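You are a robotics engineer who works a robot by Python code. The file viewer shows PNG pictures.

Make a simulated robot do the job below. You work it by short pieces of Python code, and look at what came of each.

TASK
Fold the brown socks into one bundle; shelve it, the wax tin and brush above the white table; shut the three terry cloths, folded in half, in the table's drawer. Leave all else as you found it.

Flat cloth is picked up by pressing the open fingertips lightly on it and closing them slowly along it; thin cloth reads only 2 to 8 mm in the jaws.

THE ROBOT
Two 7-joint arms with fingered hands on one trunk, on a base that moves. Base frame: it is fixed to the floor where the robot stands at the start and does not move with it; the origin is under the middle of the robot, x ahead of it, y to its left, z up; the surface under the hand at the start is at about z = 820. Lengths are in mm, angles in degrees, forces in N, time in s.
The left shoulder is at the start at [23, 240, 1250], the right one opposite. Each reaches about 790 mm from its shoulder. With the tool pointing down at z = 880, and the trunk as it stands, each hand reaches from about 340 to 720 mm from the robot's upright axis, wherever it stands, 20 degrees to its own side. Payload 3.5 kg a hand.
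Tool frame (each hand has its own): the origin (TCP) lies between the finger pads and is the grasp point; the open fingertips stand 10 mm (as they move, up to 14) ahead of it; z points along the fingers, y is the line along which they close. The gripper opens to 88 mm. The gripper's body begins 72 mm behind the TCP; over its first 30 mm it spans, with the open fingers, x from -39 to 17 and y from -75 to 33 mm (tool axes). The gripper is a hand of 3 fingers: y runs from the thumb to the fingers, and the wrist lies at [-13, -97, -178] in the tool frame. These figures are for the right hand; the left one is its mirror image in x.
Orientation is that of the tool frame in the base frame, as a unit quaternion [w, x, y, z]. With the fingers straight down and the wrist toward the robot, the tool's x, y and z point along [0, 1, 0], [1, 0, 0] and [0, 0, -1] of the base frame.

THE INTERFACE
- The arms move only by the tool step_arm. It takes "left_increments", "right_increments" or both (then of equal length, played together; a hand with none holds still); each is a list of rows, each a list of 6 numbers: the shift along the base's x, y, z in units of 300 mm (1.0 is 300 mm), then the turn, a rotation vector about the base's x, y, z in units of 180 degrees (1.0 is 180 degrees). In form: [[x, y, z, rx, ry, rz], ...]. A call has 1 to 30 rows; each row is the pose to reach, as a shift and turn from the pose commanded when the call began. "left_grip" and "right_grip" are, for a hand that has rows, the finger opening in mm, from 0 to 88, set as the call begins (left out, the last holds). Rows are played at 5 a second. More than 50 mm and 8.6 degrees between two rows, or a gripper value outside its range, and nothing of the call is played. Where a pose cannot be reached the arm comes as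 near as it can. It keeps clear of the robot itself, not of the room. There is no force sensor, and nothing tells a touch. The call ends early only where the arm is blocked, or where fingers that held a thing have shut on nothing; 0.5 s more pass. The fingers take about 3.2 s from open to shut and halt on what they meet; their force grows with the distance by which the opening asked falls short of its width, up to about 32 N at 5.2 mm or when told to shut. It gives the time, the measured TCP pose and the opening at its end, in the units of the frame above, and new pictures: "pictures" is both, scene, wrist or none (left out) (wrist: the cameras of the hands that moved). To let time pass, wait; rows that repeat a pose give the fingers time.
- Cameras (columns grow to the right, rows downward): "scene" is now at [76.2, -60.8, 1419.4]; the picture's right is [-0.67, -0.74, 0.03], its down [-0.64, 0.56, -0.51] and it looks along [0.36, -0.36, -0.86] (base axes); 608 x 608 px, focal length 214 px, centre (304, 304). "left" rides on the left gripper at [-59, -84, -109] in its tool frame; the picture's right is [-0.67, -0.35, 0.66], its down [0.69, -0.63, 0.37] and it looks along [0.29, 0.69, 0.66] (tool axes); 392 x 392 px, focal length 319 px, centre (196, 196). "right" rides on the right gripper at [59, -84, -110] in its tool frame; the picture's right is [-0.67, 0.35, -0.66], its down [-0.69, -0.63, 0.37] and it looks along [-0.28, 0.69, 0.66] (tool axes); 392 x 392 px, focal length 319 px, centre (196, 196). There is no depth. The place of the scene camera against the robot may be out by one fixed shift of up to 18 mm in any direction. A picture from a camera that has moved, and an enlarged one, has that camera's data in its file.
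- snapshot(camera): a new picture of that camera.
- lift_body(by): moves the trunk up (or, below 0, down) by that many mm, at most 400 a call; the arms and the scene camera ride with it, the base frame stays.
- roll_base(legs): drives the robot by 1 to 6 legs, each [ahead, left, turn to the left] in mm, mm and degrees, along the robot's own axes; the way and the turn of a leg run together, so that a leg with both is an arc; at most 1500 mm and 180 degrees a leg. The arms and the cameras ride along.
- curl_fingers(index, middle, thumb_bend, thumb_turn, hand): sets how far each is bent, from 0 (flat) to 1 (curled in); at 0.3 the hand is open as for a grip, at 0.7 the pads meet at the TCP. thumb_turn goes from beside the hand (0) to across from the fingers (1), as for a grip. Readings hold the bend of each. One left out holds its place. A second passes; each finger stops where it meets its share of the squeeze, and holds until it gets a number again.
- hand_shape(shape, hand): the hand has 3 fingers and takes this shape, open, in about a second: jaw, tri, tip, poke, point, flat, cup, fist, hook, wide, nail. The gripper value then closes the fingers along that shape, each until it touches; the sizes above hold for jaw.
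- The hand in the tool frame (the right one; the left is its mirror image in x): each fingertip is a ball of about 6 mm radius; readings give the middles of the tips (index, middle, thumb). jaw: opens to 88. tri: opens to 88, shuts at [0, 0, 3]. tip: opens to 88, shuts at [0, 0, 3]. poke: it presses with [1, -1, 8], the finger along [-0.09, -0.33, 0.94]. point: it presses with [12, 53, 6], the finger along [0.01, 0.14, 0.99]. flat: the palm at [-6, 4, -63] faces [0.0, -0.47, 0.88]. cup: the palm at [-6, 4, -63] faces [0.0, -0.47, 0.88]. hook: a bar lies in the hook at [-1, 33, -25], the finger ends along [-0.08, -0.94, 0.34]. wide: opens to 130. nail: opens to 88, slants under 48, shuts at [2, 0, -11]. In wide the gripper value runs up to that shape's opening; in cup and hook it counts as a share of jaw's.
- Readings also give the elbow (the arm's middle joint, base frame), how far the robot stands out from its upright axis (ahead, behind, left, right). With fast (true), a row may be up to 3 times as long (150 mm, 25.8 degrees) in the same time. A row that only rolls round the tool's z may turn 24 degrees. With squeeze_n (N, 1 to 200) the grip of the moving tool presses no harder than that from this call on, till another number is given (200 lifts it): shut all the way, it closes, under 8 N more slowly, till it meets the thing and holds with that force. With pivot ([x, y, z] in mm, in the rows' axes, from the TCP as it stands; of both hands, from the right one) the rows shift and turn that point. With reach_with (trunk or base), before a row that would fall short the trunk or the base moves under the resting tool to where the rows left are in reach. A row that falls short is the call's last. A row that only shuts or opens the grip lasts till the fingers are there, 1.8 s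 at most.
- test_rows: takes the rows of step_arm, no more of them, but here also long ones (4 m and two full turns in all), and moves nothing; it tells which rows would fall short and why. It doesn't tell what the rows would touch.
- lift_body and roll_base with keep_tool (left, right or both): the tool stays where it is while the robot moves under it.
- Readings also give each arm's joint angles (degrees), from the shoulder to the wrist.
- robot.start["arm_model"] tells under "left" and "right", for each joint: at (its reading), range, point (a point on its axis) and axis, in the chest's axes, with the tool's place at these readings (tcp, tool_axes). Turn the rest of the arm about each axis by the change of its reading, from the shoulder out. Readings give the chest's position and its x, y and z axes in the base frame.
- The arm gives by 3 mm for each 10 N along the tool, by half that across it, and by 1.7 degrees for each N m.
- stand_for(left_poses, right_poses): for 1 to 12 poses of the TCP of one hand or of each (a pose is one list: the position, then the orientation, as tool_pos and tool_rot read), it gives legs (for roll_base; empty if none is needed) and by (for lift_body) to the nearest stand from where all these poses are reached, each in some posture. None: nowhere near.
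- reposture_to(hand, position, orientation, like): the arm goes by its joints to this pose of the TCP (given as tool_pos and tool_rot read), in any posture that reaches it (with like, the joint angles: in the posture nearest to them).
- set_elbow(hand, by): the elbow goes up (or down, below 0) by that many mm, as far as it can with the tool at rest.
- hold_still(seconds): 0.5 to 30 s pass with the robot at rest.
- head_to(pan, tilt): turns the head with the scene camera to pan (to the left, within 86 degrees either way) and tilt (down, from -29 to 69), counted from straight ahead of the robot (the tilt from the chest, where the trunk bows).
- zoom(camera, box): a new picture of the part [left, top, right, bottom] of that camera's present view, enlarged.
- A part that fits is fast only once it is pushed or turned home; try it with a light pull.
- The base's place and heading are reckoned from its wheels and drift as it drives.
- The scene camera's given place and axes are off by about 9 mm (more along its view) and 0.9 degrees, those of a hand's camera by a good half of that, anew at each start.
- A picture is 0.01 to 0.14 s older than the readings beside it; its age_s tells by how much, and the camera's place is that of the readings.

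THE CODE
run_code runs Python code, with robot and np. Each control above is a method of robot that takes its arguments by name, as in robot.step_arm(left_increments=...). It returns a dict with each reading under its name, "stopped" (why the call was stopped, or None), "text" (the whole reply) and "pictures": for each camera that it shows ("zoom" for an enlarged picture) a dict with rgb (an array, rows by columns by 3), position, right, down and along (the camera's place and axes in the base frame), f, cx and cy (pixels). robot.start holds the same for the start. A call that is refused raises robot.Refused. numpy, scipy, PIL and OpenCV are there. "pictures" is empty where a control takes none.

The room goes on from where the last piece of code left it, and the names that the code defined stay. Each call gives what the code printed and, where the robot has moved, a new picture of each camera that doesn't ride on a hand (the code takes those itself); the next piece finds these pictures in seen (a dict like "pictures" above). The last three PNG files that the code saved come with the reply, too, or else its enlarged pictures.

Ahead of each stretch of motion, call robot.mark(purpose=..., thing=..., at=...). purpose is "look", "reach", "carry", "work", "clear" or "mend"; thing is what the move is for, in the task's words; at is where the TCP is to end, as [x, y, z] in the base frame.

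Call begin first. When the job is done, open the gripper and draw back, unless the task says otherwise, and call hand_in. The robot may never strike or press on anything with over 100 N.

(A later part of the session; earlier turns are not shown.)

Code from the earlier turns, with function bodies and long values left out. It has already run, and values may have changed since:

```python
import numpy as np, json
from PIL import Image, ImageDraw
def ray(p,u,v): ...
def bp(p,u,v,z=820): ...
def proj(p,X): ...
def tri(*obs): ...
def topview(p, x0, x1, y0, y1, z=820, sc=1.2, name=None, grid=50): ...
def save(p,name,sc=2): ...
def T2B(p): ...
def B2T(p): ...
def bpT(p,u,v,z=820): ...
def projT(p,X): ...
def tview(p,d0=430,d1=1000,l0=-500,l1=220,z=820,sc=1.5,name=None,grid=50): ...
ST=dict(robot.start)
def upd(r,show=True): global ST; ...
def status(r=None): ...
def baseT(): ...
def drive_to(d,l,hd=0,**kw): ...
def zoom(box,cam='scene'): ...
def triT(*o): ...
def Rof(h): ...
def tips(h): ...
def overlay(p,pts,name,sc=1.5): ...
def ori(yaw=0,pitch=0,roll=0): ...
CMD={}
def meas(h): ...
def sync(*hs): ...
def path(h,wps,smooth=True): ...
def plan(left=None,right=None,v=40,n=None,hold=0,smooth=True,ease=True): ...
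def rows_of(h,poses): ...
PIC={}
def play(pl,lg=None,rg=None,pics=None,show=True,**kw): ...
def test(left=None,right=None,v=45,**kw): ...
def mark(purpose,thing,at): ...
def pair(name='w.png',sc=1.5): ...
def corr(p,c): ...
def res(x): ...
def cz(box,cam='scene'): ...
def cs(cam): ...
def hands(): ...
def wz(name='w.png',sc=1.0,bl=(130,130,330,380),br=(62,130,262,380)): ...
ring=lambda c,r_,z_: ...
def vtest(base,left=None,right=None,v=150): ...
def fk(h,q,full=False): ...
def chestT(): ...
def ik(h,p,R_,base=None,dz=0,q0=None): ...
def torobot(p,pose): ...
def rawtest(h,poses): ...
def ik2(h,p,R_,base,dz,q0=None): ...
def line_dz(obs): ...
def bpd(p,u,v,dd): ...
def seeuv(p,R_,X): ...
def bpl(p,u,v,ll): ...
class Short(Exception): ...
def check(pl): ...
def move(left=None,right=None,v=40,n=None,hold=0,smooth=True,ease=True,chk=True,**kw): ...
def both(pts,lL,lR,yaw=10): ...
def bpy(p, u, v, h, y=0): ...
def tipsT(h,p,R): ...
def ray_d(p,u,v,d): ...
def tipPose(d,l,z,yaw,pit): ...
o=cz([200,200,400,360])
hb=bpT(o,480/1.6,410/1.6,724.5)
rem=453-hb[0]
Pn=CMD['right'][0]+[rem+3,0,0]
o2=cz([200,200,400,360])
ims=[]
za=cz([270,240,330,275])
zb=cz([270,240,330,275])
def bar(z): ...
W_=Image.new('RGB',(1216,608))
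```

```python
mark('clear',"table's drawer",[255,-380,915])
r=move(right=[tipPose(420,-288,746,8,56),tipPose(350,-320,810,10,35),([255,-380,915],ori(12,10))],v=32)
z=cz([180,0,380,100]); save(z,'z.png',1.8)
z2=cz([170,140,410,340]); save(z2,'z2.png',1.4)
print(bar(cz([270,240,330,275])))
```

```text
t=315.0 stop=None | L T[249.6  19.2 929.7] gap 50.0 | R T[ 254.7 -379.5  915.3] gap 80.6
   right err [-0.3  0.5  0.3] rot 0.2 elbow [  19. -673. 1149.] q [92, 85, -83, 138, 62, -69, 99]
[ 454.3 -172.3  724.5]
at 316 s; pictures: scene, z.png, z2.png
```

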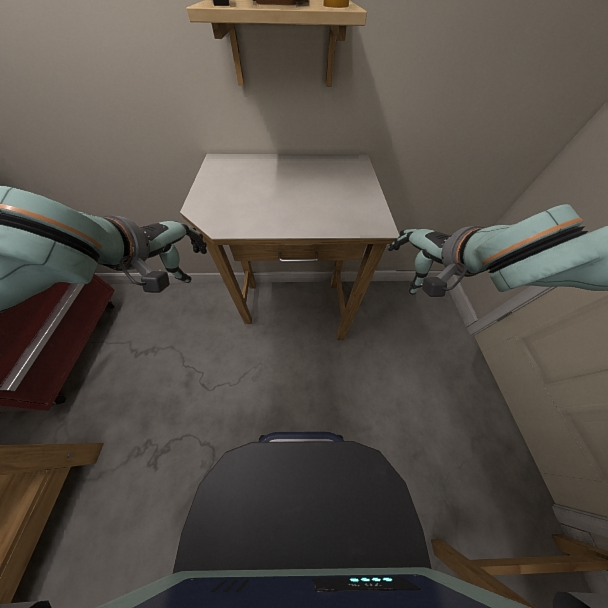

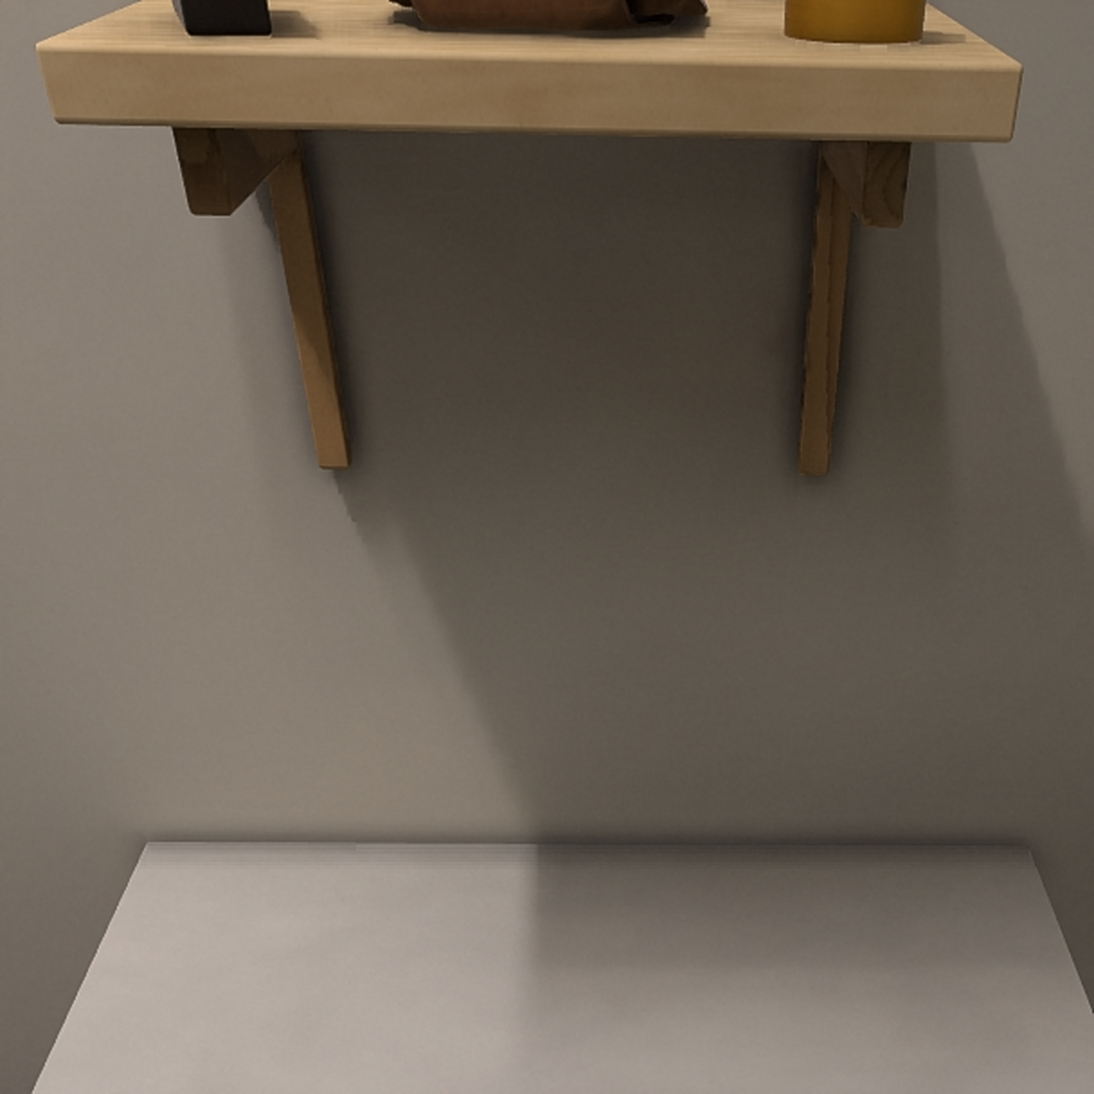

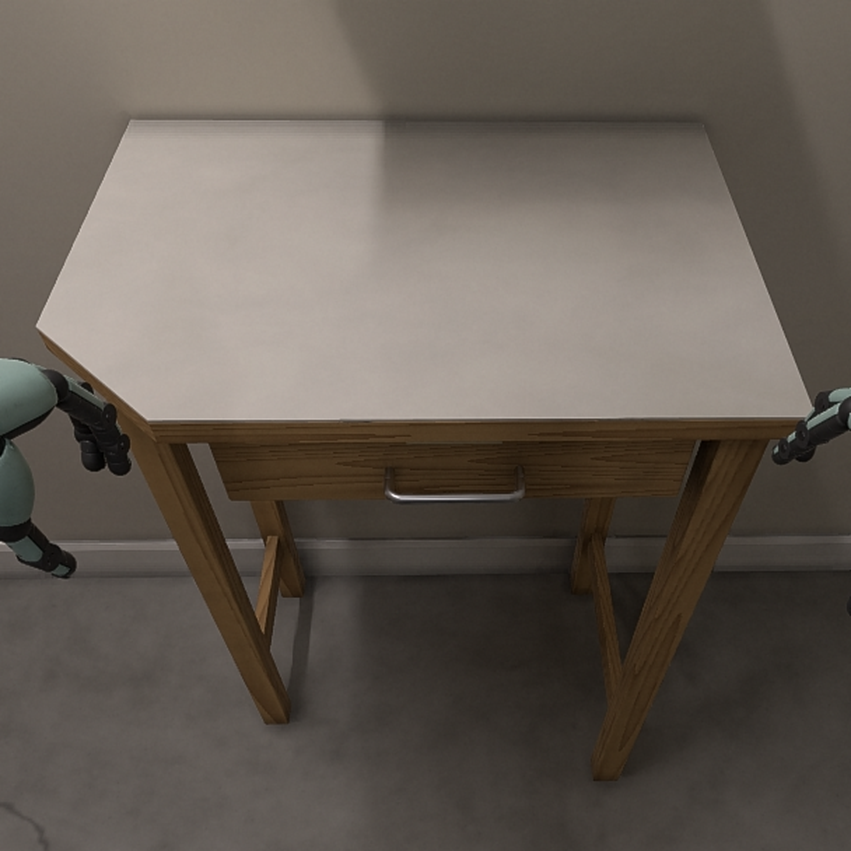

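```python
robot.mark(purpose='look',thing='sock bundle, wax tin and brush on the shelf',at=[float(x) for x in T2B(meas('right')[0])])
r=robot.head_to(pan=0,tilt=28); upd(r)
c=proj(r['pictures']['scene'],T2B([760,-143,1200])); print(c)
z=cz([int(c[0]-75),int(c[1]-60),int(c[0]+75),int(c[1]+60)]); save(z,'z.png',1.8)
```

```text
t=317.7 stop=None | L T[249.8  19.2 929.7] gap 50.0 | R T[ 255.1 -379.6  914.9] gap 80.6
[289.62 152.96]
at 318 s; pictures: scene, z.png
```

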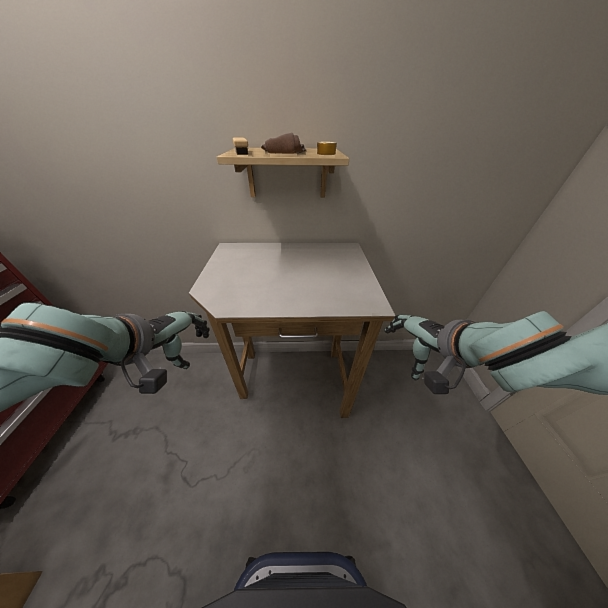

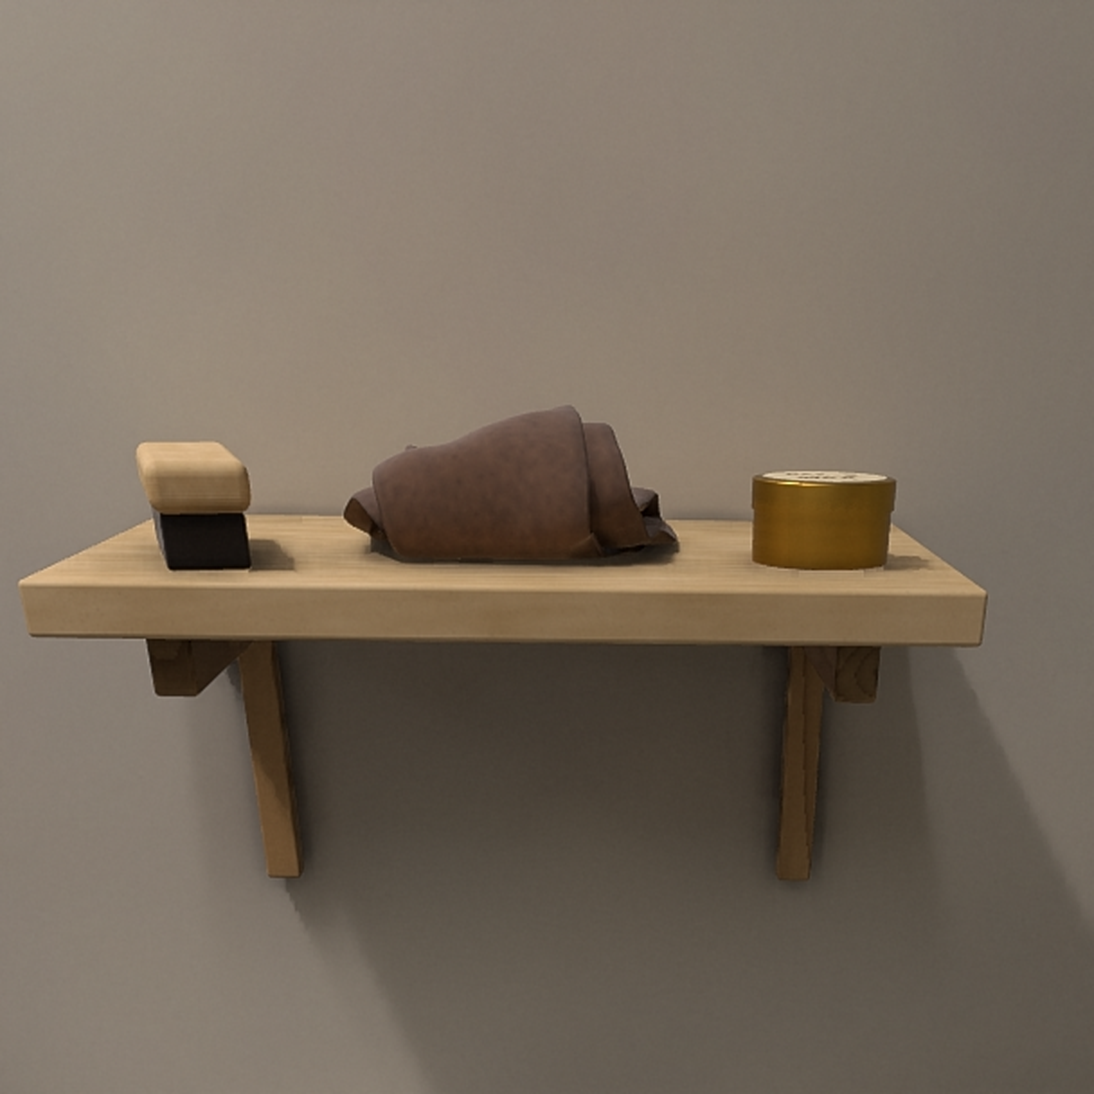

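Request:
hand_in()

```text
Handed in.
```

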